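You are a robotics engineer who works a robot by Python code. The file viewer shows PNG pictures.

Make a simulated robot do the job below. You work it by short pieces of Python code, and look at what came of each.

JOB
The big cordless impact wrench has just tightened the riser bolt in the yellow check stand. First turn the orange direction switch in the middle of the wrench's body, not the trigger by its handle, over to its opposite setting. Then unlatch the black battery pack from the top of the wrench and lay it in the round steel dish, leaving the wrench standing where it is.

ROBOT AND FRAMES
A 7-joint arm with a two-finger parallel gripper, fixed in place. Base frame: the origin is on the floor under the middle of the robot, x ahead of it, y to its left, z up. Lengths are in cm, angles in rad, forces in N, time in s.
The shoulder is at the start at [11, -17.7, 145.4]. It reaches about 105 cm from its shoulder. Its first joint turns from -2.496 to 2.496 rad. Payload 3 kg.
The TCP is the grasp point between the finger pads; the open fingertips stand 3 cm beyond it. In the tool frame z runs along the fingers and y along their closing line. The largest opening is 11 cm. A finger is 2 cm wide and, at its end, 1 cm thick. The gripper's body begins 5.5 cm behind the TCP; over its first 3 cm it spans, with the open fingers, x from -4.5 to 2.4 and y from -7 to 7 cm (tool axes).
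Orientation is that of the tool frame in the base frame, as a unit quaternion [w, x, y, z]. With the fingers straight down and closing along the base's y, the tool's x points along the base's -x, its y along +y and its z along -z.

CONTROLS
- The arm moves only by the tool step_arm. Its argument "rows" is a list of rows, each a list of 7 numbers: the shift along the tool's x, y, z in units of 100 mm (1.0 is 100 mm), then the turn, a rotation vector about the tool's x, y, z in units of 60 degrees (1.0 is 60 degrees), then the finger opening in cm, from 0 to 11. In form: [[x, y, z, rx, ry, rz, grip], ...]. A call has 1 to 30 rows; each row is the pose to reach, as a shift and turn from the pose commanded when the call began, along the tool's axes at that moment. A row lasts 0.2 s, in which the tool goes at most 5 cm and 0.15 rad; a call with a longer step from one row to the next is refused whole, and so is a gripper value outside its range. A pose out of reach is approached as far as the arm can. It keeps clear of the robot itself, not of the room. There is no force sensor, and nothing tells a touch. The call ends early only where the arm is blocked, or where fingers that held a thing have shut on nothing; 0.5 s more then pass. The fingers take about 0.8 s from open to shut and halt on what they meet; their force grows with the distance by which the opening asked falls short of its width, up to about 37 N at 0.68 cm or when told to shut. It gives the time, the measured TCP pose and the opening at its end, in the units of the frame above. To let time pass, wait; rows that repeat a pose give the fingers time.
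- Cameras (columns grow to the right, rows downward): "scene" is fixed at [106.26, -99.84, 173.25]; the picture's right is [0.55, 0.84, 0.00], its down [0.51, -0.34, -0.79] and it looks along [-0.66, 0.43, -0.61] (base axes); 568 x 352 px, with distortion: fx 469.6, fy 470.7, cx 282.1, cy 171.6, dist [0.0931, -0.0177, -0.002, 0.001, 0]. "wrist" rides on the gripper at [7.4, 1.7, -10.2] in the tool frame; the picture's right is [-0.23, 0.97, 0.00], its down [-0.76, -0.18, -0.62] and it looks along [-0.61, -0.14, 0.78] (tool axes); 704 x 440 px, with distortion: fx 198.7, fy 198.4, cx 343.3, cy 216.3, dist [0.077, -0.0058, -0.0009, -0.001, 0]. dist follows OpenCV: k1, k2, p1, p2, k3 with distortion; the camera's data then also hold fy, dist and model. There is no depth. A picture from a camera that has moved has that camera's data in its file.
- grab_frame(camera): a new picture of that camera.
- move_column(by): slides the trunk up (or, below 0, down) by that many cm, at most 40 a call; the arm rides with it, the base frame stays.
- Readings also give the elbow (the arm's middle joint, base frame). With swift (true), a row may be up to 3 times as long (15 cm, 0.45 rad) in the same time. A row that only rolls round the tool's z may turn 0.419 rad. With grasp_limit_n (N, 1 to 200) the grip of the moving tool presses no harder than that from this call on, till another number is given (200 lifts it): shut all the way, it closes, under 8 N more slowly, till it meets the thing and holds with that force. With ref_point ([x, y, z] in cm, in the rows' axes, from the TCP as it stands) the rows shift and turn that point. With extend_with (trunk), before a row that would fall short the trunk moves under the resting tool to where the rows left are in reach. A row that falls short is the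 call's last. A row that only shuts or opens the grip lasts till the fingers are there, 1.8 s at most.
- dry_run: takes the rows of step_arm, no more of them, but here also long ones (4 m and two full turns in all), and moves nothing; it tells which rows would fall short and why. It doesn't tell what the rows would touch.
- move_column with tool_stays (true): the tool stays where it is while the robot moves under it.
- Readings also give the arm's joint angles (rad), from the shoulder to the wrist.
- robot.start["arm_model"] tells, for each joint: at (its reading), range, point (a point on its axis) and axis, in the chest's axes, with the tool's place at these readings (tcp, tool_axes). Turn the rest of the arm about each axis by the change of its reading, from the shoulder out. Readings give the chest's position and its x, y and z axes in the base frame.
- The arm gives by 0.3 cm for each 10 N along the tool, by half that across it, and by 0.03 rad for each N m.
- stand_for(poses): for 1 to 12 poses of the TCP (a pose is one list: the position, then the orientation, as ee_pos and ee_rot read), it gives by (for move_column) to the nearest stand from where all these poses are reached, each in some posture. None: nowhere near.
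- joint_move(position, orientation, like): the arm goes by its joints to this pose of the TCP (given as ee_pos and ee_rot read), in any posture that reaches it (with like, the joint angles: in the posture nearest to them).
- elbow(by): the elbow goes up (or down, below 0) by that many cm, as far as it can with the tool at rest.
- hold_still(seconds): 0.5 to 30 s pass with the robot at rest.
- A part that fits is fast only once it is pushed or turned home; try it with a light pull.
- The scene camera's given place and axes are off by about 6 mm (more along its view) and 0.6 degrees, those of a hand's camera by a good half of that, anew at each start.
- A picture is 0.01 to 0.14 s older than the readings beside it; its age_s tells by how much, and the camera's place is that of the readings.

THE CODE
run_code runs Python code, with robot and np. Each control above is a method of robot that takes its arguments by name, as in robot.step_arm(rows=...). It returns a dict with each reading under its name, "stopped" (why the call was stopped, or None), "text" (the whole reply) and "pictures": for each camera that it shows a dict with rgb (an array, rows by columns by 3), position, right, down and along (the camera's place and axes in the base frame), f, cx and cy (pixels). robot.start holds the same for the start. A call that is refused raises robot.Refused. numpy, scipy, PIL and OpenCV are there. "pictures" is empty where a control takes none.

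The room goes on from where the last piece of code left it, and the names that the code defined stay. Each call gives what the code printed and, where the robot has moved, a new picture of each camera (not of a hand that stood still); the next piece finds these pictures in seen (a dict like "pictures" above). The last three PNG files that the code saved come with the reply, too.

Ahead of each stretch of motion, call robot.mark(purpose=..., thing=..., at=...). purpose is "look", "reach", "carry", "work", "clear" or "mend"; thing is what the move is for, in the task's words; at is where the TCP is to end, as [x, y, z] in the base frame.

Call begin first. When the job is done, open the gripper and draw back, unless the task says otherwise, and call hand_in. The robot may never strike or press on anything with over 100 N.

Request:
begin()

```text
The code runs in /workdir/runs/start0.
time_s: 0.0
ee_pos: [68.88, -23.9, 120.72]
ee_rot: [-0.001, 0.0, 1.0, 0.001]
gripper_width: 10.98
joint angles: [1.126, 0.653, -0.627, 0.098, 0.417, -0.682, 0.304]
elbow: [48.45, -30.17, 140.95]
trunk travel left (down, up): [-76.1, 12.9]
chest position: [0.31, -0.31, 136.87]
chest axes: [[1.0, 0.0, -0.002], [0.0, 1.0, 0.0021], [0.002, -0.0021, 1.0]]
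at 0 s; pictures: scene, wrist
```

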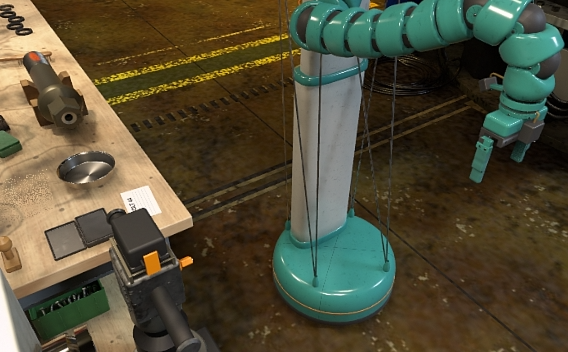

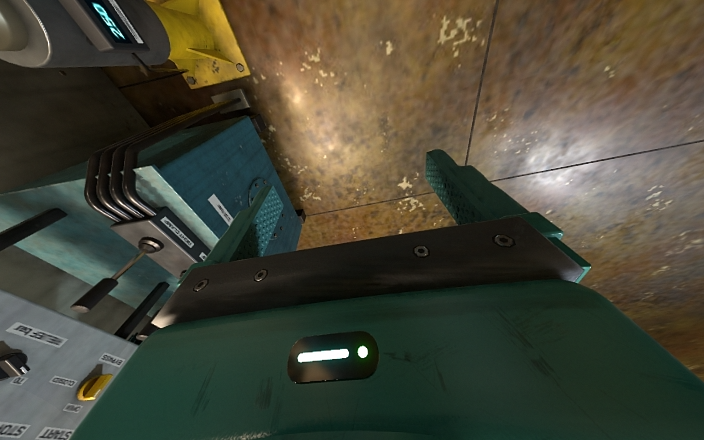

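```python
import numpy as np, cv2
from PIL import Image
s=robot.start
print({k:v for k,v in s.items() if k not in('pictures',)})
for k,p in s['pictures'].items():
    print(k,{a:b for a,b in p.items() if a!='rgb'})
im=s['pictures']['scene']['rgb']
Image.fromarray(im).resize((1704,1056),Image.LANCZOS).save('a.png')
Image.fromarray(im[190:352,80:260]).resize((1260,1134),Image.BICUBIC).save('b.png')
Image.fromarray(s['pictures']['wrist']['rgb']).resize((1408,880),Image.LANCZOS).save('c.png')
```

```text
{'stopped': None, 'text': 'time_s: 0.0\nee_pos: [68.88, -23.9, 120.72]\nee_rot: [-0.001, 0.0, 1.0, 0.001]\ngripper_width: 10.98\njoint angles: [1.126, 0.653, -0.627, 0.098, 0.417, -0.682, 0.304]\nelbow: [48.45, -30.17, 140.95]\ntrunk travel left (down, up): [-76.1, 12.9]\nchest position: [0.31, -0.31, 136.87]\nchest axes: [[1.0, 0.0, -0.002], [0.0, 1.0, 0.0021], [0.002, -0.0021, 1.0]]', 'time_s': 0.0, 'ee_pos': [68.88, -23.9, 120.72], 'ee_rot': [-0.001, 0.0, 1.0, 0.001], 'gripper_width': 10.98, 'joint angles': [1.126, 0.653, -0.627, 0.098, 0.417, -0.682, 0.304], 'elbow': [48.45, -30.17, 140.95], 'trunk travel left (down, up)': [-76.1, 12.9], 'chest position': [0.31, -0.31, 136.87], 'chest axes': [[1.0, 0.0, -0.002], [0.0, 1.0, 0.0021], [0.002, -0.0021, 1.0]], 'arm_model': {'at': [1.12661, 0.65328, -0.62692, 0.09739, 0.41644, -0.68312, 0.30456], 'range': [[-2.46091, 2.46091], [-0.41888, 0.64577], [-0.62832, 0.62832], [-0.29671, 0.64577], [-2.86234, 2.86234], [-0.68068, 0.68068], [-3.00197, 3.00197]], 'point': [[10.71, -17.42, 8.57], [15.15, -26.7, -6.78], [23.28, -34.9, -2.28], [47.82, -29.81, 4.28], [53.33, -28.06, 7.29], [68.35, -23.35, 3.65], [68.36, -23.37, -2.35]], 'axis': [[0.002, -0.0021, -1.0], [-2.7088, -1.2893, -0.0027], [0.3295, -0.6884, -1.8487], [0.3832, -3.7085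, 1.4492], [0.8456, 0.2678, 0.4618], [0.9, -2.8618, 0.0117], [0.0027, -0.0032, -1.0]], 'slides': [False, False, False, False, False, False, False], 'tcp': [68.4, -23.42, -15.85], 'tool_axes': [[-1.0, -0.0002, -0.0027], [-0.0002, 1.0, -0.0032], [0.0027, -0.0032, -1.0]]}}
scene {'position': array([106.26, -99.84, 173.25]), 'right': array([0.5499, 0.8352, 0.    ]), 'down': array([ 0.5125, -0.3375, -0.7896]), 'along': array([-0.6595,  0.4342, -0.6136]), 'f': 469.6, 'cx': 282.1, 'cy': 171.6, 'fy': 470.7, 'dist': array([ 0.0931, -0.0177, -0.002 ,  0.001 ,  0.    ]), 'model': 'radial', 'age_s': 0.081}
wrist {'position': array([ 61.44, -22.22, 130.76]), 'right': array([2.278e-01, 9.737e-01, 6.000e-04]), 'down': array([ 0.7629, -0.1788,  0.6212]), 'along': array([ 0.605 , -0.1411, -0.7836]), 'f': 198.7, 'cx': 343.3, 'cy': 216.3, 'fy': 198.4, 'dist': array([ 0.077 , -0.0058, -0.0009, -0.001 ,  0.    ]), 'model': 'radial', 'age_s': 0.092}
at 0 s; pictures: a.png, b.png, c.png
```

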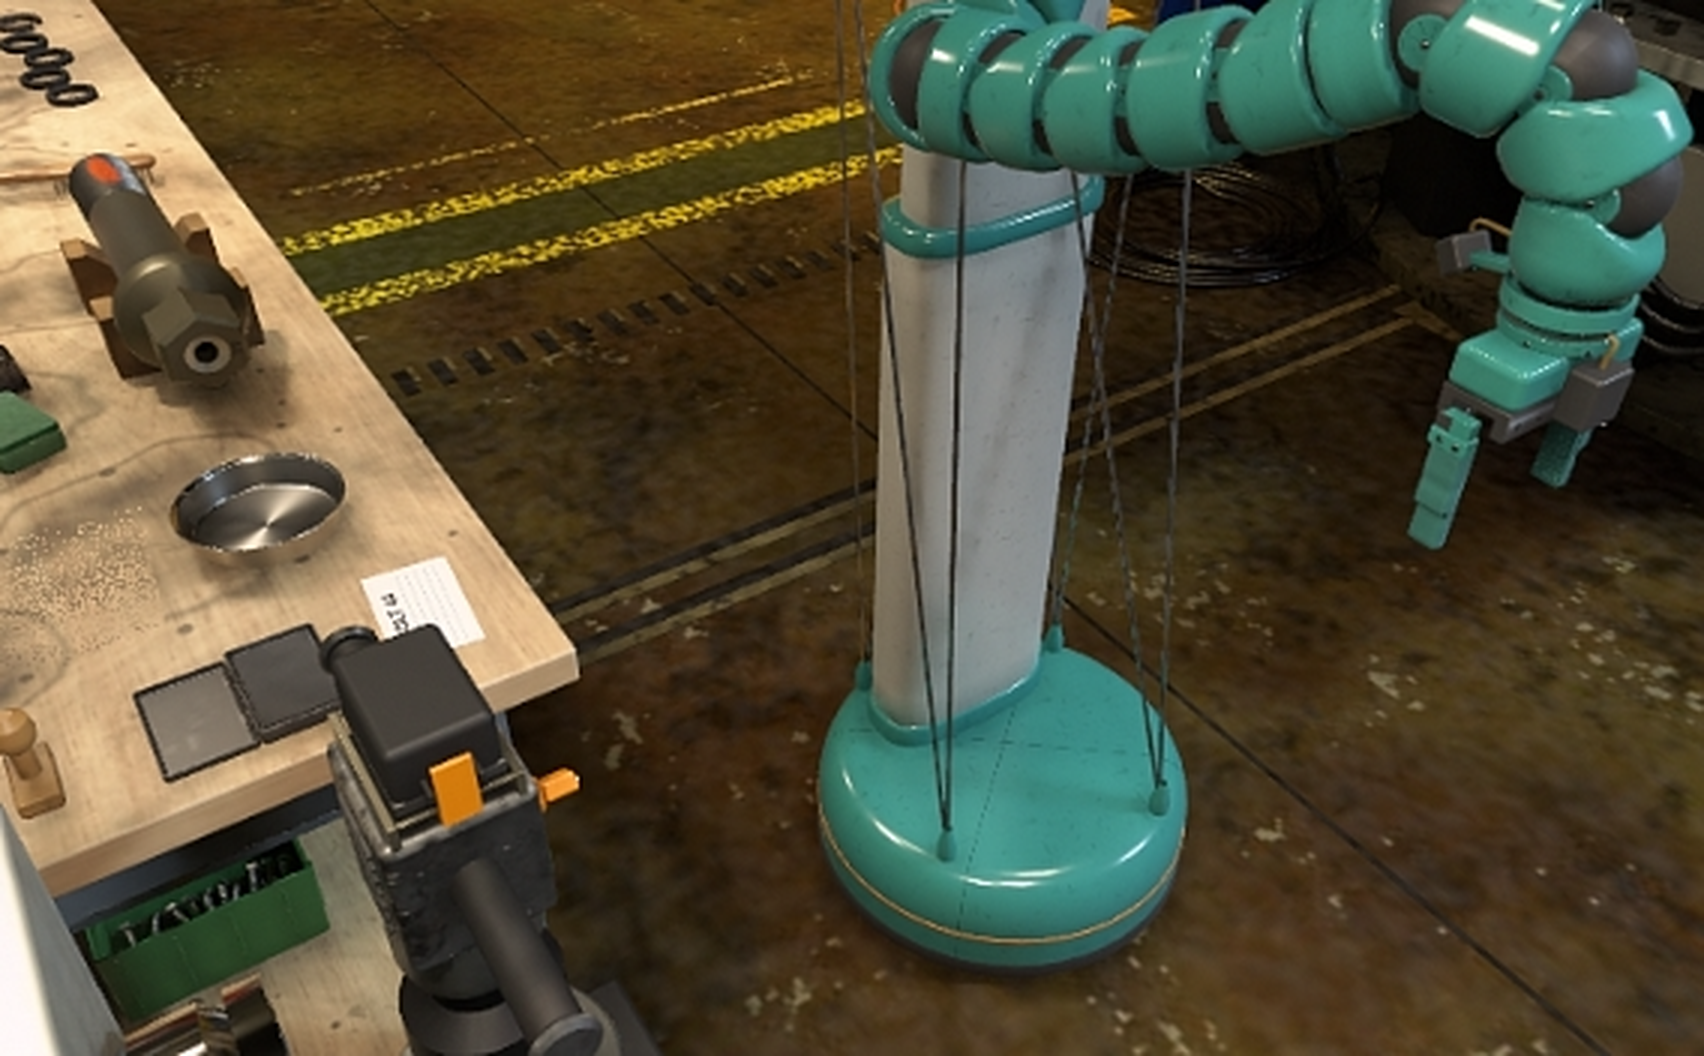

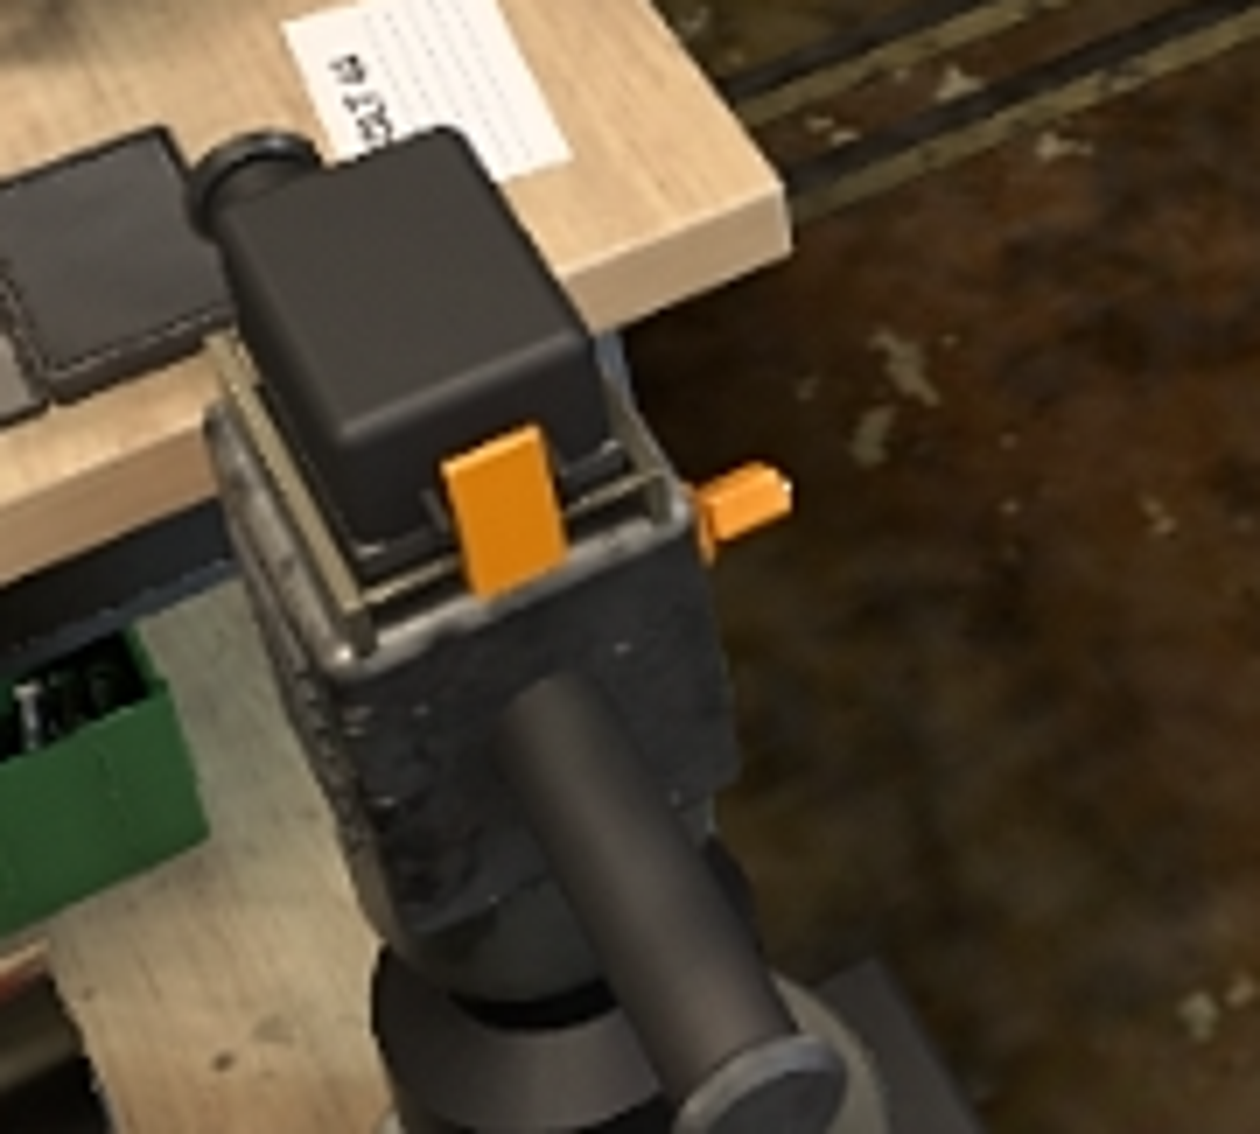

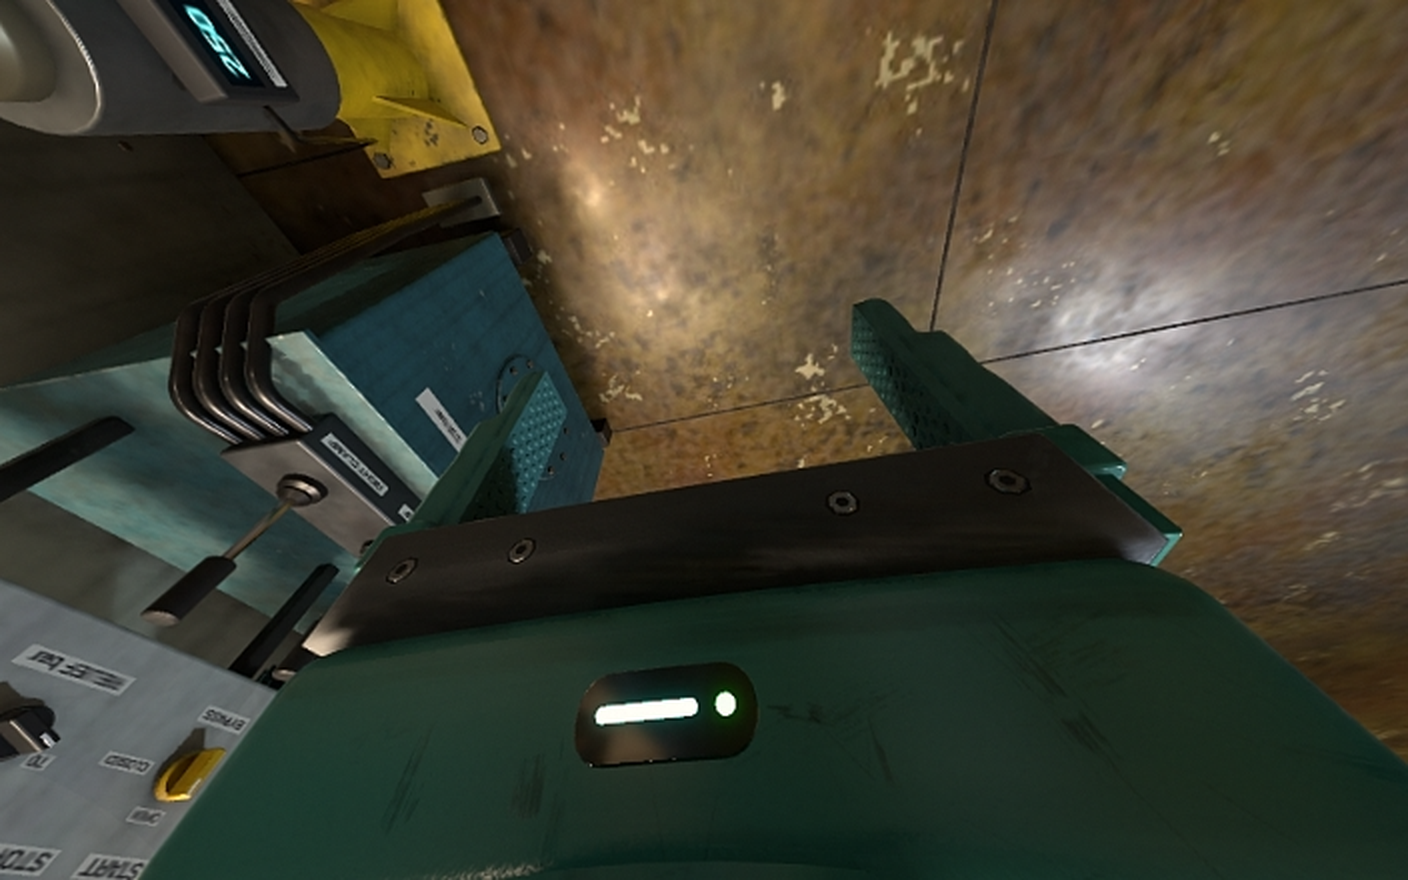

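```python
from scipy.spatial.transform import Rotation as Rot
def Kof(p): return np.array([[p['f'],0,p['cx']],[0,p['fy'],p['cy']],[0,0,1.]])
def Rof(p): return np.array([p['right'],p['down'],p['along']]).T
def ray(p,u,v):
    x=cv2.undistortPointsIter(np.array([[[u,v]]],float),Kof(p),np.array(p['dist'],float),None,None,(3,100,1e-9))[0,0]
    d=Rof(p)@np.array([x[0],x[1],1]); return np.array(p['position'],float),d/np.linalg.norm(d)
def atz(p,u,v,z):
    o,d=ray(p,u,v); return o+d*(z-o[2])/d[2]
def atplane(p,u,v,p0,n):
    o,d=ray(p,u,v); return o+d*((np.array(p0)-o)@n)/(d@n)
def proj(p,P):
    P=np.atleast_2d(np.array(P,float)); c=(P-p['position'])@Rof(p)
    return cv2.projectPoints(c,np.zeros(3),np.zeros(3),Kof(p),np.array(p['dist'],float))[0][:,0]
def tri(obs):
    A=np.zeros((3,3));b=np.zeros(3);rs=[]
    for p,u,v in obs:
        o,d=ray(p,u,v);M=np.eye(3)-np.outer(d,d);A+=M;b+=M@o;rs.append((o,M))
    X=np.linalg.solve(A,b); return X,[float(np.linalg.norm(M@(X-o))) for o,M in rs]
S0=s['pictures']['scene'];W0=s['pictures']['wrist']
np.set_printoptions(precision=2,suppress=True)
print('stand floor corners',atz(W0,250,75,0),atz(W0,191,89,0),atz(W0,221,0,0))
for z in (90,100,110,120,130):
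    print(z,'bat',[atz(S0,80+u/7,190+v/7,z) for u,v in[(215,205),(450,125),(590,335),(340,440)]],'sw',atz(S0,80+780/7,190+490/7,z))
for z in (70,80,90,100):
    print(z,'bench',atz(S0,191,217,z),atz(S0,38,0,z),atz(S0,14,291,z),'dish',atz(S0,57,172,z),atz(S0,115,161,z), 'standtop',atz(W0,10,30,z))
```

```text
stand floor corners [ 59.97 -71.57   0.  ] [  59.47 -105.03    0.  ] [ 35.09 -69.76   0.  ]
90 bat [array([  9.36, -87.96,  90.  ]), array([  9.88, -79.47,  90.  ]), array([ 22.93, -79.3 ,  90.  ]), array([ 22.89, -88.03,  90.  ])] sw [ 33.06 -76.8   90.  ]
100 bat [array([ 21.  , -89.39, 100.  ]), array([ 21.45, -81.92, 100.  ]), array([ 32.94, -81.77, 100.  ]), array([ 32.9 , -89.45, 100.  ])] sw [ 41.85 -79.57 100.  ]
110 bat [array([ 32.64, -90.81, 110.  ]), array([ 33.03, -84.36, 110.  ]), array([ 42.95, -84.23, 110.  ]), array([ 42.92, -90.87, 110.  ])] sw [ 50.64 -82.34 110.  ]
120 bat [array([ 44.28, -92.24, 120.  ]), array([ 44.61, -86.81, 120.  ]), array([ 52.96, -86.7 , 120.  ]), array([ 52.93, -92.28, 120.  ])] sw [ 59.44 -85.1  120.  ]
130 bat [array([ 55.92, -93.67, 130.  ]), array([ 56.19, -89.26, 130.  ]), array([ 62.97, -89.17, 130.  ]), array([ 62.95, -93.7 , 130.  ])] sw [ 68.23 -87.87 130.  ]
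70 bench [ -1.03 -63.87  70.  ] [-237.44  -59.07   70.  ] [  -0.73 -114.2    70.  ] dish [-47.91 -93.01  70.  ] [-43.45 -74.3   70.  ] standtop [ 45.7  -88.21  70.  ]
80 bench [  9.36 -67.35  80.  ] [-204.15  -63.02   80.  ] [   9.63 -112.81   80.  ] dish [-32.98 -93.67  80.  ] [-28.95 -76.77  80.  ] standtop [ 48.29 -77.35  80.  ]
90 bench [ 19.76 -70.84  90.  ] [-170.86  -66.97   90.  ] [  20.   -111.42   90.  ] dish [-18.04 -94.34  90.  ] [-14.45 -79.25  90.  ] standtop [ 50.88 -66.49  90.  ]
100 bench [ 30.15 -74.32 100.  ] [-137.58  -70.91  100.  ] [  30.36 -110.03  100.  ] dish [ -3.11 -95.   100.  ] [  0.05 -81.72 100.  ] standtop [ 53.47 -55.63 100.  ]
at 0 s; pictures: none, as the robot has not moved
```

```python
def q2R(q): return Rot.from_quat([q[1],q[2],q[3],q[0]])
def R2q(R):
    q=R.as_quat(); return [float(q[3]),float(q[0]),float(q[1]),float(q[2])]
def Rxz(x,z):
    z=np.array(z,float);z/=np.linalg.norm(z);x=np.array(x,float);x-=z*(x@z);x/=np.linalg.norm(x)
    return Rot.from_matrix(np.array([x,np.cross(z,x),z]).T)
cmd={'p':np.array(s['ee_pos']),'R':q2R(s['ee_rot']),'g':11.0}
def torows(poses):
    rows=[]
    for p,R,g in poses:
        d=cmd['R'].inv().apply(np.array(p)-cmd['p'])/10
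        r=(cmd['R'].inv()*R).as_rotvec()/(np.pi/3)
        rows.append([float(a) for a in list(d)+list(r)+[g]])
    return rows
def seg(p0,R0,g0,p1,R1,g1,v=4.0,w=0.13,ease=True,n=None):
    p0=np.array(p0,float);p1=np.array(p1,float)
    rv=(R0.inv()*R1).as_rotvec()
    k=1.25 if ease else 1
    if n is None: n=max(1,int(np.ceil(k*max(np.linalg.norm(p1-p0)/v,np.linalg.norm(rv)/w))))
    out=[]
    for i in range(1,n+1):
        t=i/n
        if ease: t=0.5*t+0.5*(3*t*t-2*t**3)
        out.append((p0+(p1-p0)*t,R0*Rot.from_rotvec(rv*t),g0+(g1-g0)*t))
    return out
def to(p,R=None,g=None,**k):
    return seg(cmd['p'],cmd['R'],cmd['g'],p,cmd['R'] if R is None else R,cmd['g'] if g is None else g,**k)
def run(poses,**k):
    global last
    for i in range(0,len(poses),30):
        ch=poses[i:i+30]
        last=robot.step_arm(rows=torows(ch),**k)
        cmd['p'],cmd['R'],cmd['g']=np.array(ch[-1][0],float),ch[-1][1],ch[-1][2]
        print(last['text'])
        if last['stopped']: print('STOPPED',last['stopped']);break
    print('err',np.array(last['ee_pos'])-cmd['p'],np.degrees((q2R(last['ee_rot'])*cmd['R'].inv()).as_rotvec()))
    return last
print('hyd',atz(W0,252,118,0),atz(W0,303,215,0),atz(W0,155,167,60),atz(W0,155,167,70), ray(W0,130,345), ray(W0,80,308))
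RH=Rxz([0,0,1],[0,-1,0]); RD=Rxz([0,-1,0],[0,0,-1])
print(np.degrees((cmd['R'].inv()*RH).magnitude()))
P=to([44,-60,110],RH,w=0.145)
print(len(P)); print(robot.dry_run(rows=torows(P))['text'])
for poses in ([[44,-60,110]+R2q(RH)],[[43,-78,101]+R2q(RH)],[[43,-88,112]+R2q(RD)],[[43,-88,122]+R2q(RD)],[[-22,-86,88]+R2q(RD)]):
    print(poses, robot.stand_for(poses=poses)['text'])
```

```text
hyd [ 78.17 -81.22   0.  ] [153.4  -78.11   0.  ] [ 78.54 -95.85  60.  ] [ 76.12 -85.44  70.  ] (array([ 61.44, -22.22, 130.76]), array([ 0.55, -0.79, -0.27])) (array([ 61.44, -22.22, 130.76]), array([ 0.4 , -0.85, -0.33]))
120.00006615935719
19
would fall short: row 1, 2, 3, 4, 5, 6, 7, 8, 9, 10, 11, 12, 13, 14, 15, 16, 17, 18, 19 (row 1: joint 2, 3, 6 at its end (1 is at the shoulder); short by 0.6 cm and 0.035 rad; another posture of the arm reaches the last pose; with extend_with the robot looks for a place from which the rows are in reach)
[[44, -60, 110, 0.5, 0.5, -0.5, 0.5]] by: 0.0
[[43, -78, 101, 0.5, 0.5, -0.5, 0.5]] by: 0.0
[[43, -88, 112, -0.0, 0.7071067811865475, -0.7071067811865475, 0.0]] by: None
[[43, -88, 122, -0.0, 0.7071067811865475, -0.7071067811865475, 0.0]] by: None
[[-22, -86, 88, -0.0, 0.7071067811865475, -0.7071067811865475, 0.0]] by: None
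at 0 s; pictures: scene, wrist
```

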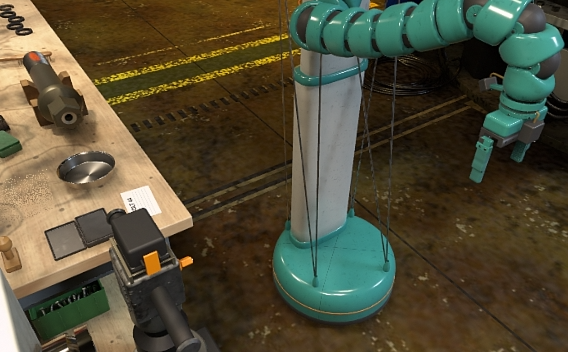

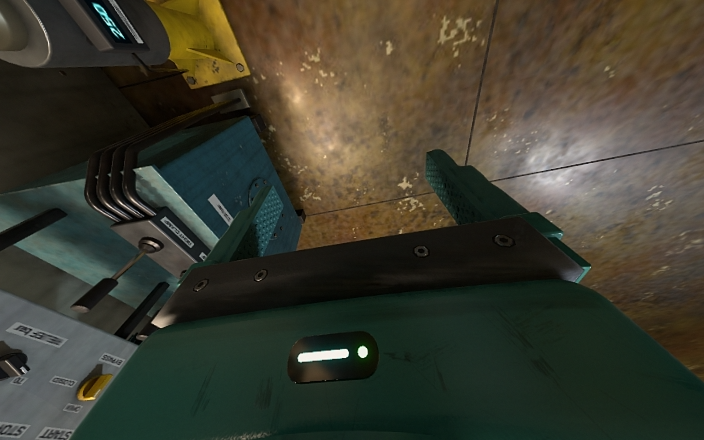

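```python
from scipy.optimize import least_squares
AM=s['arm_model'];AT=np.array(AM['at']);RG=np.array(AM['range']);PT=np.array(AM['point']);AX=np.array(AM['axis'])
CH=np.array(s['chest position']);CA=np.array(s['chest axes']).T
def fk(q,dz=0,pts=False):
    R=np.eye(3);t=np.zeros(3);ps=[]
    for i in range(7):
        ps.append(R@PT[i]+t)
        Ri=cv2.Rodrigues(AX[i]*(q[i]-AT[i]))[0]
        t=t+R@(PT[i]-Ri@PT[i]);R=R@Ri
    p=R@np.array(AM['tcp'])+t;Rt=R@np.array(AM['tool_axes']).T
    o=CH+[0,0,dz]
    if pts: return np.array(ps+[p])@CA.T+o
    return CA@p+o,CA@Rt
def ik(p,R,q0,dz=0,reg=0.02):
    Rm=R.as_matrix();q0=np.clip(q0,RG[:,0]+1e-4,RG[:,1]-1e-4);nrm=np.linalg.norm(AX,axis=1)
    def f(q):
        a,b=fk(q,dz);return np.r_[a-p,30*cv2.Rodrigues(b@Rm.T)[0][:,0],reg*(q-q0)*nrm]
    r=least_squares(f,q0,bounds=(RG[:,0],RG[:,1]),max_nfev=60)
    return r.x,np.linalg.norm(r.fun[:6])
rng=np.random.default_rng(0)
def margin(q): return np.min(np.minimum(q-RG[:,0],RG[:,1]-q)*np.linalg.norm(AX,axis=1))
def iks(p,R,dz=0,n=12):
    out=[]
    for i in range(n):
        q,e=ik(np.array(p,float),R,rng.uniform(RG[:,0],RG[:,1]),dz)
        out.append((e,q))
    ok=[q for e,q in out if e<0.1]
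    return sorted(ok,key=lambda q:-margin(q)),min(e for e,q in out)
print(np.linalg.norm(AX,axis=1)); print(fk(AT,pts=True))
RD2=Rxz([0,1,0],[0,0,-1]);RH2=Rxz([0,0,-1],[0,-1,0])
for dz in (0,-15,-30):
  for nm,p,R in [('pre',[44,-60,110],RH),('sw',[43,-78,101],RH),('pre2',[44,-60,110],RH2),('sw2',[43,-78,101],RH2),('bat',[43,-88,112],RD),('bat2',[43,-88,112],RD2),('batH',[43,-88,112],RH),('dish',[-22,-86,88],RD),('dish2',[-22,-86,88],RD2)]:
    ok,e=iks(p,R,dz)
    print(dz,nm,round(e,2),len(ok),[(q,round(margin(q),2)) for q in ok[:2]])
```

```text
[1. 3. 2. 4. 1. 3. 1.]
[[ 11.04 -17.75 145.38]
 [ 15.45 -27.   130.  ]
 [ 23.59 -35.21 134.47]
 [ 48.14 -30.13 140.99]
 [ 53.65 -28.39 143.99]
 [ 68.67 -23.67 140.33]
 [ 68.67 -23.68 134.33]
 [ 68.68 -23.7  120.83]]
0 pre 0.0 8 [(array([0.92, 0.1 , 0.01, 0.45, 2.17, 0.27, 0.8 ]), np.float64(0.69)), (array([ 0.14,  0.03,  0.41,  0.52, -0.75, -0.61, -2.01]), np.float64(0.22))]
0 sw 0.0 7 [(array([ 1.2 ,  0.16, -0.01,  0.29,  1.68,  0.13,  1.43]), np.float64(1.18)), (array([1.07, 0.17, 0.08, 0.27, 1.8 , 0.14, 1.48]), np.float64(1.06))]
0 pre2 0.0 11 [(array([ 0.97,  0.09, -0.05,  0.45,  2.11,  0.25, -2.38]), np.float64(0.62)), (array([ 0.47,  0.12, -0.01,  0.56, -1.18, -0.44,  0.48]), np.float64(0.33))]
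0 sw2 0.0 7 [(array([ 0.88,  0.18, -0.08,  0.29, -1.57, -0.25,  1.38]), np.float64(1.09)), (array([ 0.91,  0.18, -0.1 ,  0.29, -1.62, -0.25,  1.4 ]), np.float64(1.05))]
0 bat 6.28 0 []
0 bat2 6.28 0 []
0 batH 0.0 10 [(array([1.2 , 0.27, 0.03, 0.21, 1.9 , 0.11, 1.27]), np.float64(0.96)), (array([ 0.71,  0.29,  0.16,  0.24, -1.01, -0.24, -2.02]), np.float64(0.93))]
0 dish 8.5 0 []
0 dish2 8.49 0 []
-15 pre 0.0 7 [(array([-1.69, -0.41,  0.6 , -0.14,  1.39, -0.39, -2.02]), np.float64(0.04)), (array([-1.77, -0.41,  0.56, -0.15,  1.42, -0.4 , -2.05]), np.float64(0.03))]
-15 sw 0.0 7 [(array([ 1.27,  0.2 , -0.12,  0.34,  2.14,  0.17,  0.72]), np.float64(0.72)), (array([ 1.43,  0.18, -0.27,  0.33,  1.93,  0.14,  0.68]), np.float64(0.72))]
-15 pre2 0.0 7 [(array([ 0.74,  0.25,  0.18,  0.48,  2.57,  0.45, -2.7 ]), np.float64(0.29)), (array([ 0.82,  0.25,  0.08,  0.49,  2.48,  0.44, -2.8 ]), np.float64(0.21))]
-15 sw2 0.0 9 [(array([ 0.65,  0.21,  0.2 ,  0.47, -0.66, -0.43,  0.61]), np.float64(0.7)), (array([ 0.97,  0.23, -0.16,  0.5 , -0.9 , -0.37,  0.17]), np.float64(0.58))]
-15 bat 8.21 0 []
-15 bat2 8.21 0 []
-15 batH 0.0 7 [(array([ 1.44,  0.33, -0.2 ,  0.23,  2.07,  0.18,  0.77]), np.float64(0.79)), (array([ 1.36,  0.33, -0.14,  0.23,  2.16,  0.18,  0.75]), np.float64(0.7))]
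-15 dish 5.52 0 []
-15 dish2 6.92 0 []
-30 pre 0.0 3 [(array([0.74, 0.41, 0.15, 0.47, 2.6 , 0.53, 0.1 ]), np.float64(0.26)), (array([0.64, 0.4 , 0.26, 0.45, 2.72, 0.52, 0.2 ]), np.float64(0.14))]
-30 sw 0.0 7 [(array([ 1.11,  0.32, -0.01,  0.34,  2.5 ,  0.29,  0.43]), np.float64(0.36)), (array([-0.01,  0.48,  0.57, -0.03, -1.79, -0.15, -1.19]), np.float64(0.12))]
-30 pre2 0.0 4 [(array([ 0.74,  0.46, -0.44,  0.62, -1.55, -0.46, -0.77]), np.float64(0.11)), (array([ 0.34,  0.38,  0.24,  0.61, -0.9 , -0.68, -0.25]), np.float64(0.01))]
-30 sw2 0.0 4 [(array([-0.02,  0.47,  0.59, -0.06, -2.06, -0.16,  2.26]), np.float64(0.08)), (array([-0.03,  0.48,  0.6 ,  0.08, -0.95, -0.17,  1.02]), np.float64(0.06))]
-30 bat 13.33 0 []
-30 bat2 13.33 0 []
-30 batH 0.0 9 [(array([ 1.38,  0.45, -0.16,  0.19,  2.31,  0.24,  0.61]), np.float64(0.55)), (array([ 1.84,  0.54, -0.45,  0.05,  1.89,  0.23,  1.22]), np.float64(0.32))]
-30 dish 5.53 0 []
-30 dish2 5.52 0 []
at 0 s; pictures: none, as the robot has not moved
```

```python
def Rt(tilt,yaw=0,roll=0):
    # tilt: degrees below the horizontal; yaw about base z; roll about tool z
    t=np.radians(tilt)
    return Rot.from_euler('z',yaw,degrees=True)*Rxz([0,-np.sin(t),np.cos(t)],[0,-np.cos(t),-np.sin(t)])*Rot.from_euler('z',roll,degrees=True)
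def show(nm,p,R,dz=0,n=14):
    ok,e=iks(p,R,dz,n)
    a=[q for q in ok if q[5]<0][:1]+[q for q in ok if q[5]>0][:1]
    print(dz,nm,round(e,2),len(ok),[(q,round(float(margin(q)),2)) for q in a])
for dz in (0,-12):
  for t in (30,45,60,70):
    show('bat%d'%t,[43,-88,112],Rt(t),dz); show('up%d'%t,[43,-88,120],Rt(t),dz); show('dish%d'%t,[-22,-86,88],Rt(t,-30),dz)
im=S0['rgb']
Image.fromarray(im[245:285,160:205]).resize((1125,1000),Image.BICUBIC).save('a.png')
```

```text
0 bat30 0.0 6 [(array([ 0.55,  0.44,  0.36,  0.11, -0.26, -0.28, -2.67]), 0.34), (array([ 1.56,  0.32, -0.27,  0.14,  2.17,  0.23,  0.79]), 0.69)]
0 up30 0.0 10 [(array([ 1.75,  0.39, -0.63,  0.19, -1.13, -0.45, -2.5 ]), 0.0), (array([ 1.63,  0.37, -0.34,  0.12,  2.21,  0.27,  0.76]), 0.57)]
0 dish30 0.0 4 [(array([ 2.18,  0.26, -0.13, -0.01, -2.63, -0.12, -0.6 ]), 0.23)]
0 bat45 0.0 10 [(array([ 1.5 ,  0.37, -0.41,  0.28, -0.8 , -0.53, -2.76]), 0.24), (array([ 1.67,  0.4 , -0.34,  0.01,  2.28,  0.25,  0.94]), 0.58)]
0 up45 0.0 7 [(array([ 1.62,  0.59, -0.42,  0.01, -0.43, -0.4 , -2.25]), 0.16), (array([ 1.73,  0.5 , -0.38, -0.07,  2.41,  0.23,  1.03]), 0.43)]
0 dish45 0.0 10 [(array([ 2.09,  0.31,  0.03, -0.07,  2.7 , -0.05,  0.43]), 0.16)]
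0 bat60 0.0 10 [(array([ 1.2 ,  0.53, -0.07,  0.05, -0.25, -0.44, -2.62]), 0.34), (array([ 1.5 ,  0.48, -0.22, -0.09,  2.66,  0.23,  0.79]), 0.2)]
0 up60 0.0 6 [(array([ 1.28,  0.57, -0.13,  0.06, -0.23, -0.5 , -2.63]), 0.22), (array([ 1.39,  0.5 , -0.15, -0.03,  2.82,  0.3 ,  0.62]), 0.05)]
0 dish60 1.78 0 []
0 bat70 1.28 0 []
0 up70 1.74 0 []
0 dish70 3.79 0 []
-12 bat30 0.0 8 [(array([ 0.69,  0.42,  0.3 ,  0.32, -0.17, -0.53, -2.83]), 0.17), (array([ 1.21,  0.39, -0.03,  0.17,  2.66,  0.3 ,  0.51]), 0.21)]
-12 up30 0.0 9 [(array([ 1.77,  0.53, -0.58,  0.19, -0.79, -0.52, -2.5 ]), 0.09), (array([ 1.65,  0.48, -0.35,  0.07,  2.4 ,  0.31,  0.77]), 0.46)]
-12 dish30 0.0 5 [(array([ 1.72,  0.43,  0.14, -0.06, -0.95, -0.02, -2.07]), 0.65), (array([ 1.71,  0.26,  0.2 ,  0.08, -2.63,  0.04, -0.23]), 0.24)]
-12 bat45 0.0 7 [(array([ 1.02,  0.45,  0.04,  0.32, -0.34, -0.64, -2.89]), 0.11), (array([ 1.7 ,  0.51, -0.37, -0.03,  2.51,  0.27,  0.89]), 0.35)]
-12 up45 0.0 6 [(array([ 1.63,  0.6 , -0.41,  0.14, -0.36, -0.56, -2.51]), 0.14), (array([ 1.56,  0.55, -0.28, -0.01,  2.69,  0.31,  0.73]), 0.17)]
-12 dish45 0.0 8 [(array([ 2.02,  0.47, -0.09, -0.16, -1.57, -0.07, -1.41]), 0.44), (array([ 1.63,  0.36,  0.23, -0.05, -2.44,  0.06, -0.51]), 0.42)]
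-12 bat60 0.0 6 [(array([ 1.2 ,  0.57, -0.07,  0.11, -0.23, -0.56, -2.72]), 0.23), (array([ 1.17,  0.56,  0.01, -0.12,  2.86,  0.25,  0.54]), 0.0)]
-12 up60 1.5 0 []
-12 dish60 0.0 2 [(array([ 2.28,  0.47, -0.1 , -0.21,  2.61,  0.02,  0.52]), 0.18)]
-12 bat70 2.29 0 []
-12 up70 4.01 0 []
-12 dish70 0.93 0 []
at 0 s; pictures: a.png
```

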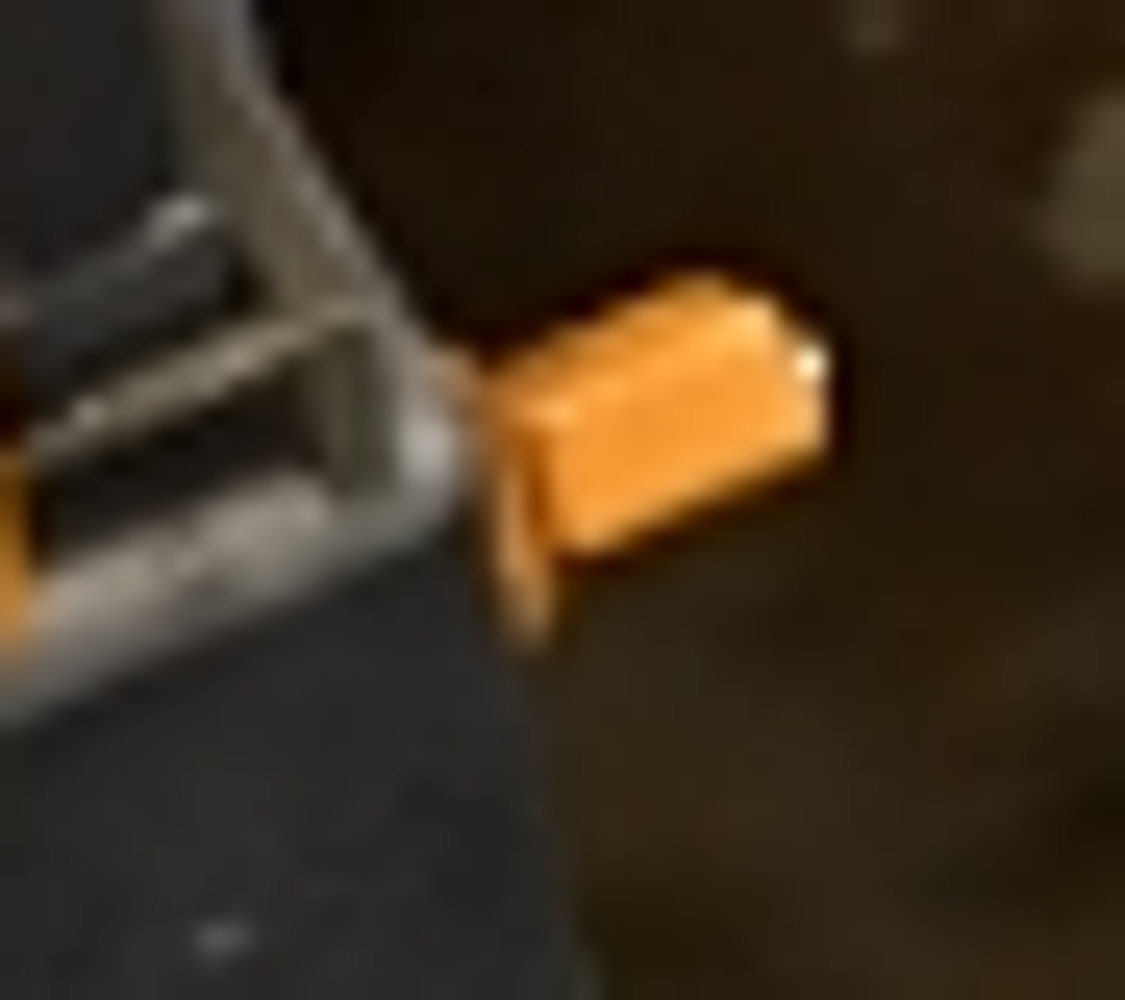

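```python
NR=np.linalg.norm(AX,axis=1)
tgt=np.array([43.5,-65,109])
for q0 in ([1.0,0.15,-0.05,0.4,2.0,0.25,0.85],[1.3,0.15,-0.3,0.4,1.8,0.25,0.85],[0.6,0.15,0.0,0.45,-1.2,-0.44,-2.3],[0.4,0.15,0.2,0.45,-1.0,-0.44,-2.1]):
    q,e=ik(tgt,RH,np.array(q0));print(q,e,margin(q))
    L=0;A=0;pp,RR=fk(AT)
    for t in np.linspace(0,1,9)[1:]:
        p,R=fk(AT+(q-AT)*t);L+=np.linalg.norm(p-pp);A+=np.linalg.norm(cv2.Rodrigues(R@RR.T)[0]);pp,RR=p,R
        print('   ',p,R[:,2],R[:,0])
    print(L,A); print(fk(q,pts=True))
```

```text
[ 1.02  0.11 -0.02  0.42  2.14  0.23  0.85] 1.8966640939458703e-06 0.726067093293795
    [ 76.88 -19.96 125.41] [ 0.37  0.45 -0.81] [-0.93  0.19 -0.32]
    [ 82.82 -22.25 133.19] [ 0.68  0.64 -0.36] [-0.73  0.54 -0.41]
    [ 84.98 -31.07 139.58] [0.85 0.5  0.14] [-0.46  0.86 -0.23]
    [ 82.51 -43.57 141.16] [0.87 0.12 0.48] [-0.2   0.97  0.12]
    [ 75.7  -55.58 137.1 ] [ 0.73 -0.33  0.6 ] [-0.    0.87  0.49]
    [ 65.82 -63.81 128.86] [ 0.5  -0.71  0.5 ] [0.08 0.62 0.78]
    [ 54.59 -66.85 118.8 ] [ 0.23 -0.93  0.28] [0.07 0.3  0.95]
    [ 43.5 -65.  109. ] [-0. -1.  0.] [0. 0. 1.]
104.06588693497991 4.281373393846568
[[ 11.04 -17.75 145.38]
 [ 16.37 -26.5  130.  ]
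 [ 21.61 -27.76 118.84]
 [ 28.5  -37.42  95.82]
 [ 31.57 -42.5   98.51]
 [ 43.49 -45.5  109.  ]
 [ 43.49 -51.5  109.  ]
 [ 43.5  -65.   109.  ]]
[ 1.17  0.08 -0.16  0.42  1.98  0.17  0.77] 2.74592341181718e-06 0.8815224319368246
    [ 76.08 -19.87 124.53] [ 0.34  0.44 -0.83] [-0.94  0.16 -0.31]
    [ 81.6  -21.41 131.64] [ 0.64  0.66 -0.4 ] [-0.76  0.49 -0.41]
    [ 83.85 -29.25 138.12] [0.83 0.55 0.09] [-0.52  0.81 -0.27]
    [ 81.9  -41.21 140.48] [0.87 0.2  0.46] [-0.25  0.97  0.06]
    [ 75.68 -53.51 137.37] [ 0.76 -0.26  0.6 ] [-0.04  0.9   0.44]
    [ 66.14 -62.62 129.64] [ 0.53 -0.66  0.52] [0.08 0.65 0.75]
    [ 54.88 -66.54 119.42] [ 0.26 -0.92  0.3 ] [0.08 0.33 0.94]
    [ 43.5 -65.  109. ] [-0. -1. -0.] [-0. -0.  1.]
101.63616771253155 4.2884504057768575
[[ 11.04 -17.75 145.38]
 [ 15.06 -27.17 130.  ]
 [ 19.71 -28.33 118.58]
 [ 30.78 -34.11  95.87]
 [ 32.97 -39.81  98.14]
 [ 43.49 -45.5  109.  ]
 [ 43.49 -51.5  109.  ]
 [ 43.5  -65.   109.  ]]
[ 0.53  0.12  0.06  0.53 -1.05 -0.44 -2.52] 6.211089684203173e-06 0.4551842033223669
    [ 76.84 -28.41 123.28] [ 0.29  0.06 -0.96] [-0.93 -0.21 -0.29]
    [ 82.39 -36.04 123.08] [ 0.5   0.02 -0.87] [-0.81 -0.35 -0.48]
    [ 84.19 -45.3  119.57] [ 0.61 -0.13 -0.78] [-0.73 -0.48 -0.49]
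    [ 81.45 -54.35 113.65] [ 0.6  -0.35 -0.72] [-0.74 -0.59 -0.33]
    [ 74.32 -61.57 107.56] [ 0.48 -0.59 -0.65] [-0.77 -0.64  0.01]
    [ 64.11 -65.96 103.87] [ 0.29 -0.8  -0.53] [-0.7  -0.55  0.45]
    [ 53.07 -67.13 104.31] [ 0.11 -0.95 -0.3 ] [-0.43 -0.32  0.84]
    [ 43.5 -65.  109. ] [-0. -1.  0.] [-0.  0.  1.]
85.9176071743577 3.1317537171032344
[[ 11.04 -17.75 145.38]
 [ 19.89 -22.91 130.  ]
 [ 25.35 -21.67 118.95]
 [ 34.49 -30.56  96.39]
 [ 38.15 -32.22 101.52]
 [ 43.5  -45.5  109.01]
 [ 43.49 -51.5  109.  ]
 [ 43.5  -65.   109.  ]]
[ 0.4   0.1   0.21  0.52 -0.93 -0.49 -2.3 ] 7.388355202194901e-06 0.5199818918344349
    [ 76.73 -28.85 123.02] [ 0.26  0.08 -0.96] [-0.95 -0.16 -0.27]
    [ 81.9  -36.88 121.45] [ 0.45  0.05 -0.89] [-0.86 -0.26 -0.44]
    [ 82.98 -46.13 115.93] [ 0.52 -0.1  -0.85] [-0.81 -0.36 -0.46]
    [ 79.2  -54.76 108.26] [ 0.48 -0.31 -0.82] [-0.83 -0.47 -0.31]
    [ 71.03 -61.5  101.57] [ 0.34 -0.55 -0.76] [-0.84 -0.54  0.02]
    [ 60.44 -65.72  98.88] [ 0.16 -0.77 -0.62] [-0.73 -0.51  0.45]
    [ 50.4  -67.06 101.62] [ 0.02 -0.94 -0.35] [-0.43 -0.33  0.84]
    [ 43.5 -65.  109. ] [ 0. -1.  0.] [-0.  0.  1.]
87.5090162475596 2.9710061404001262
[[ 11.04 -17.75 145.38]
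 [ 20.47 -21.74 130.  ]
 [ 25.03 -19.52 118.69]
 [ 30.4  -33.08  97.28]
 [ 35.23 -33.76 101.6 ]
 [ 43.5  -45.5  109.01]
 [ 43.49 -51.5  109.  ]
 [ 43.5  -65.   109.  ]]
at 0 s; pictures: none, as the robot has not moved
```

```python
def bez(ps,R0,R1,g0,g1,n,rpow=1.0):
    ps=[np.array(p,float) for p in ps];rv=(R0.inv()*R1).as_rotvec();out=[]
    for i in range(1,n+1):
        t=i/n;t=0.6*t+0.4*(3*t*t-2*t**3);c=ps
        while len(c)>1:c=[a*(1-t)+b*t for a,b in zip(c[:-1],c[1:])]
        out.append((c[0],R0*Rot.from_rotvec(rv*t**rpow),g0+(g1-g0)*t))
    return out
def chk(P):
    pp,RR=cmd['p'],cmd['R'];a=b=0
    for p,R,g in P:
        a=max(a,np.linalg.norm(p-pp));b=max(b,(RR.inv()*R).magnitude());pp,RR=p,R
    return round(a,2),round(b,3)
for c in ([72,-45,116],[76,-45,116],[80,-45,118],[76,-40,110],[80,-35,115]):
    P=bez([cmd['p'],c,tgt],cmd['R'],RH,11,7,18)
    print(c,chk(P),robot.dry_run(rows=torows(P))['text'])
```

```text
[72, -45, 116] (np.float64(3.59), 0.139) would fall short: row 1, 2, 3, 4, 5, 6, 7, 8, 9, 10, 11, 12, 13, 14, 15, 16, 17, 18 (row 1: joint 2, 3, 6 at its end (1 is at the shoulder); short by 0.6 cm and 0.035 rad; another posture of the arm reaches the last pose; with extend_with the robot looks for a place from which the rows are in reach)
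[76, -45, 116] (np.float64(3.74), 0.139) would fall short: row 1, 2, 3, 4, 5, 6, 7, 8, 9, 10, 11, 12, 13, 14, 15, 16, 17, 18 (row 1: joint 2, 6 at its end (1 is at the shoulder); short by 0.4 cm and 0.017 rad; another posture of the arm reaches the last pose; with extend_with the robot looks for a place from which the rows are in reach)
[80, -45, 118] (np.float64(3.98), 0.139) would fall short: row 1, 2, 3, 4, 5, 6, 7, 8, 9, 10, 11, 12, 13, 14, 15, 16, 17, 18 (row 1: joint 2, 6 at its end (1 is at the shoulder); short by 0.4 cm and 0.017 rad; another posture of the arm reaches the last pose; with extend_with the robot looks for a place from which the rows are in reach)
[76, -40, 110] (np.float64(3.91), 0.139) would fall short: row 2, 3, 11, 12, 13, 14, 15, 16, 17, 18 (row 2: joint 2, 6 at its end (1 is at the shoulder); short by 0.8 cm and 0.052 rad; another posture of the arm reaches the last pose; with extend_with the robot looks for a place from which the rows are in reach)
[80, -35, 115] (np.float64(4.37), 0.139) would fall short: row 2, 3, 4, 5, 6, 7, 8, 9, 10, 11, 12, 13, 14, 15, 16, 17, 18 (row 2: joint 2, 6 at its end (1 is at the shoulder); short by 1.3 cm and 0.087 rad; another posture of the arm reaches the last pose; with extend_with the robot looks for a place from which the rows are in reach)
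at 0 s; pictures: scene, wrist
```

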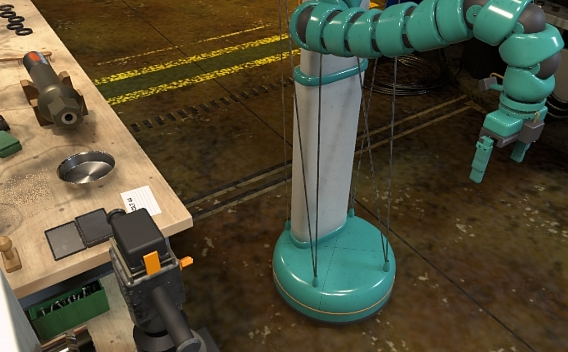

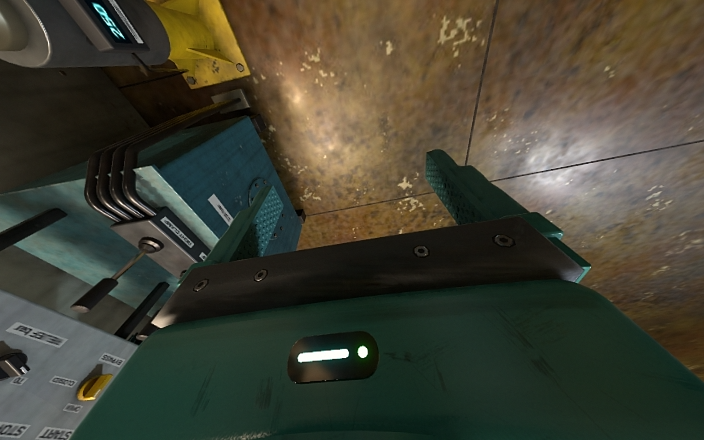

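```python
tgt=np.array([43.5,-64,109])
q,e=ik(tgt,RH,np.array([1.17,0.08,-0.16,0.42,1.98,0.17,0.77]))
robot.mark(purpose='reach',thing='orange direction switch',at=tgt.tolist())
try:
    last=robot.joint_move(position=tgt.tolist(),orientation=R2q(RH),like=q.tolist())
    print(last['text']); cmd['p']=tgt.copy();cmd['R']=RH
except robot.Refused as ex: print('refused',ex)
```

```text
time_s: 8.0
ee_pos: [43.63, -63.99, 109.1]
ee_rot: [-0.5, -0.499, 0.502, -0.499]
gripper_width: 10.98
joint angles: [1.014, 0.019, -0.614, 0.445, -2.494, -0.127, -1.913]
elbow: [36.47, -19.99, 107.0]
trunk travel left (down, up): [-76.1, 12.9]
chest position: [0.1, -0.22, 136.87]
chest axes: [[1.0, 0.0, -0.0012], [0.0, 1.0, 0.0018], [0.0012, -0.0018, 1.0]]
at 8 s; pictures: scene, wrist
```

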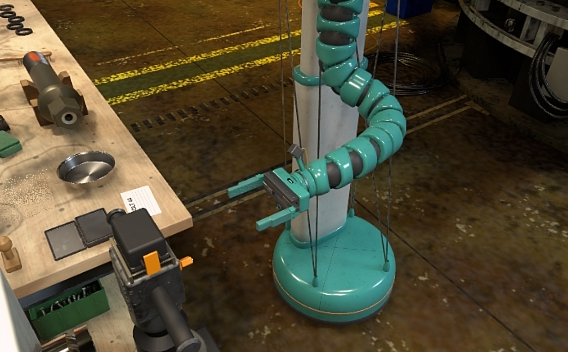

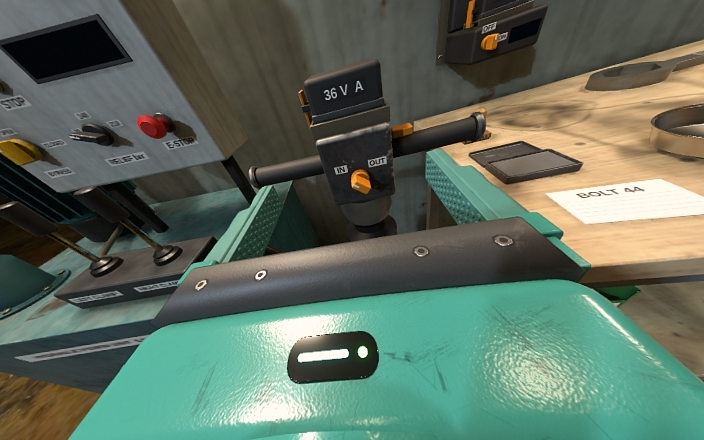

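```python
S1=seen['scene'];W1=seen['wrist'];L1=last
def crop(p,x0,y0,x1,y1,k,fn,pts=None,grid=10,gam=1.0,lines=None):
    im=p['rgb'][y0:y1,x0:x1]
    if gam!=1: im=(255*(im/255.)**gam).astype(np.uint8)
    im=cv2.resize(im,None,fx=k,fy=k,interpolation=cv2.INTER_CUBIC)
    T=lambda u,v:(int(round((u-x0+.5)*k-.5)),int(round((v-y0+.5)*k-.5)))
    for u in range((x0//grid+1)*grid,x1,grid):
        a=T(u,0)[0];cv2.line(im,(a,0),(a,8),(255,255,0),1);cv2.putText(im,str(u),(a-14,22),0,0.45,(255,255,0),1)
    for v in range((y0//grid+1)*grid,y1,grid):
        a=T(0,v)[1];cv2.line(im,(0,a),(8,a),(255,255,0),1);cv2.putText(im,str(v),(10,a+4),0,0.45,(255,255,0),1)
    if pts is not None:
        for u,v in proj(p,pts): cv2.circle(im,T(u,v),3,(255,0,0),-1)
    if lines is not None:
        for a,b in lines:
            uv=proj(p,[a,b]);cv2.line(im,T(*uv[0]),T(*uv[1]),(0,255,255),1,cv2.LINE_AA)
    Image.fromarray(im).save(fn)
crop(W1,285,50,425,150,10,'a.png',gam=0.7)
crop(W1,325,145,400,210,14,'b.png')
crop(S1,100,200,200,300,11,'c.png',gam=0.7)
print({a:b for a,b in W1.items() if a!='rgb'})
print(fk(np.array(last['joint angles'])))
```

```text
{'position': array([ 41.74, -53.89, 116.4 ]), 'right': array([-0.97,  0.  , -0.23]), 'down': array([ 0.18,  0.62, -0.76]), 'along': array([ 0.14, -0.78, -0.61]), 'f': 198.7, 'cx': 343.3, 'cy': 216.3, 'fy': 198.4, 'dist': array([ 0.08, -0.01, -0.  , -0.  ,  0.  ]), 'model': 'radial', 'age_s': 0.073}
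(array([ 40.13, -56.69, 108.86]), array([[-0., -1., -0.],
       [-0.,  0., -1.],
       [ 1., -0., -0.]]))
at 8 s; pictures: a.png, b.png, c.png
```

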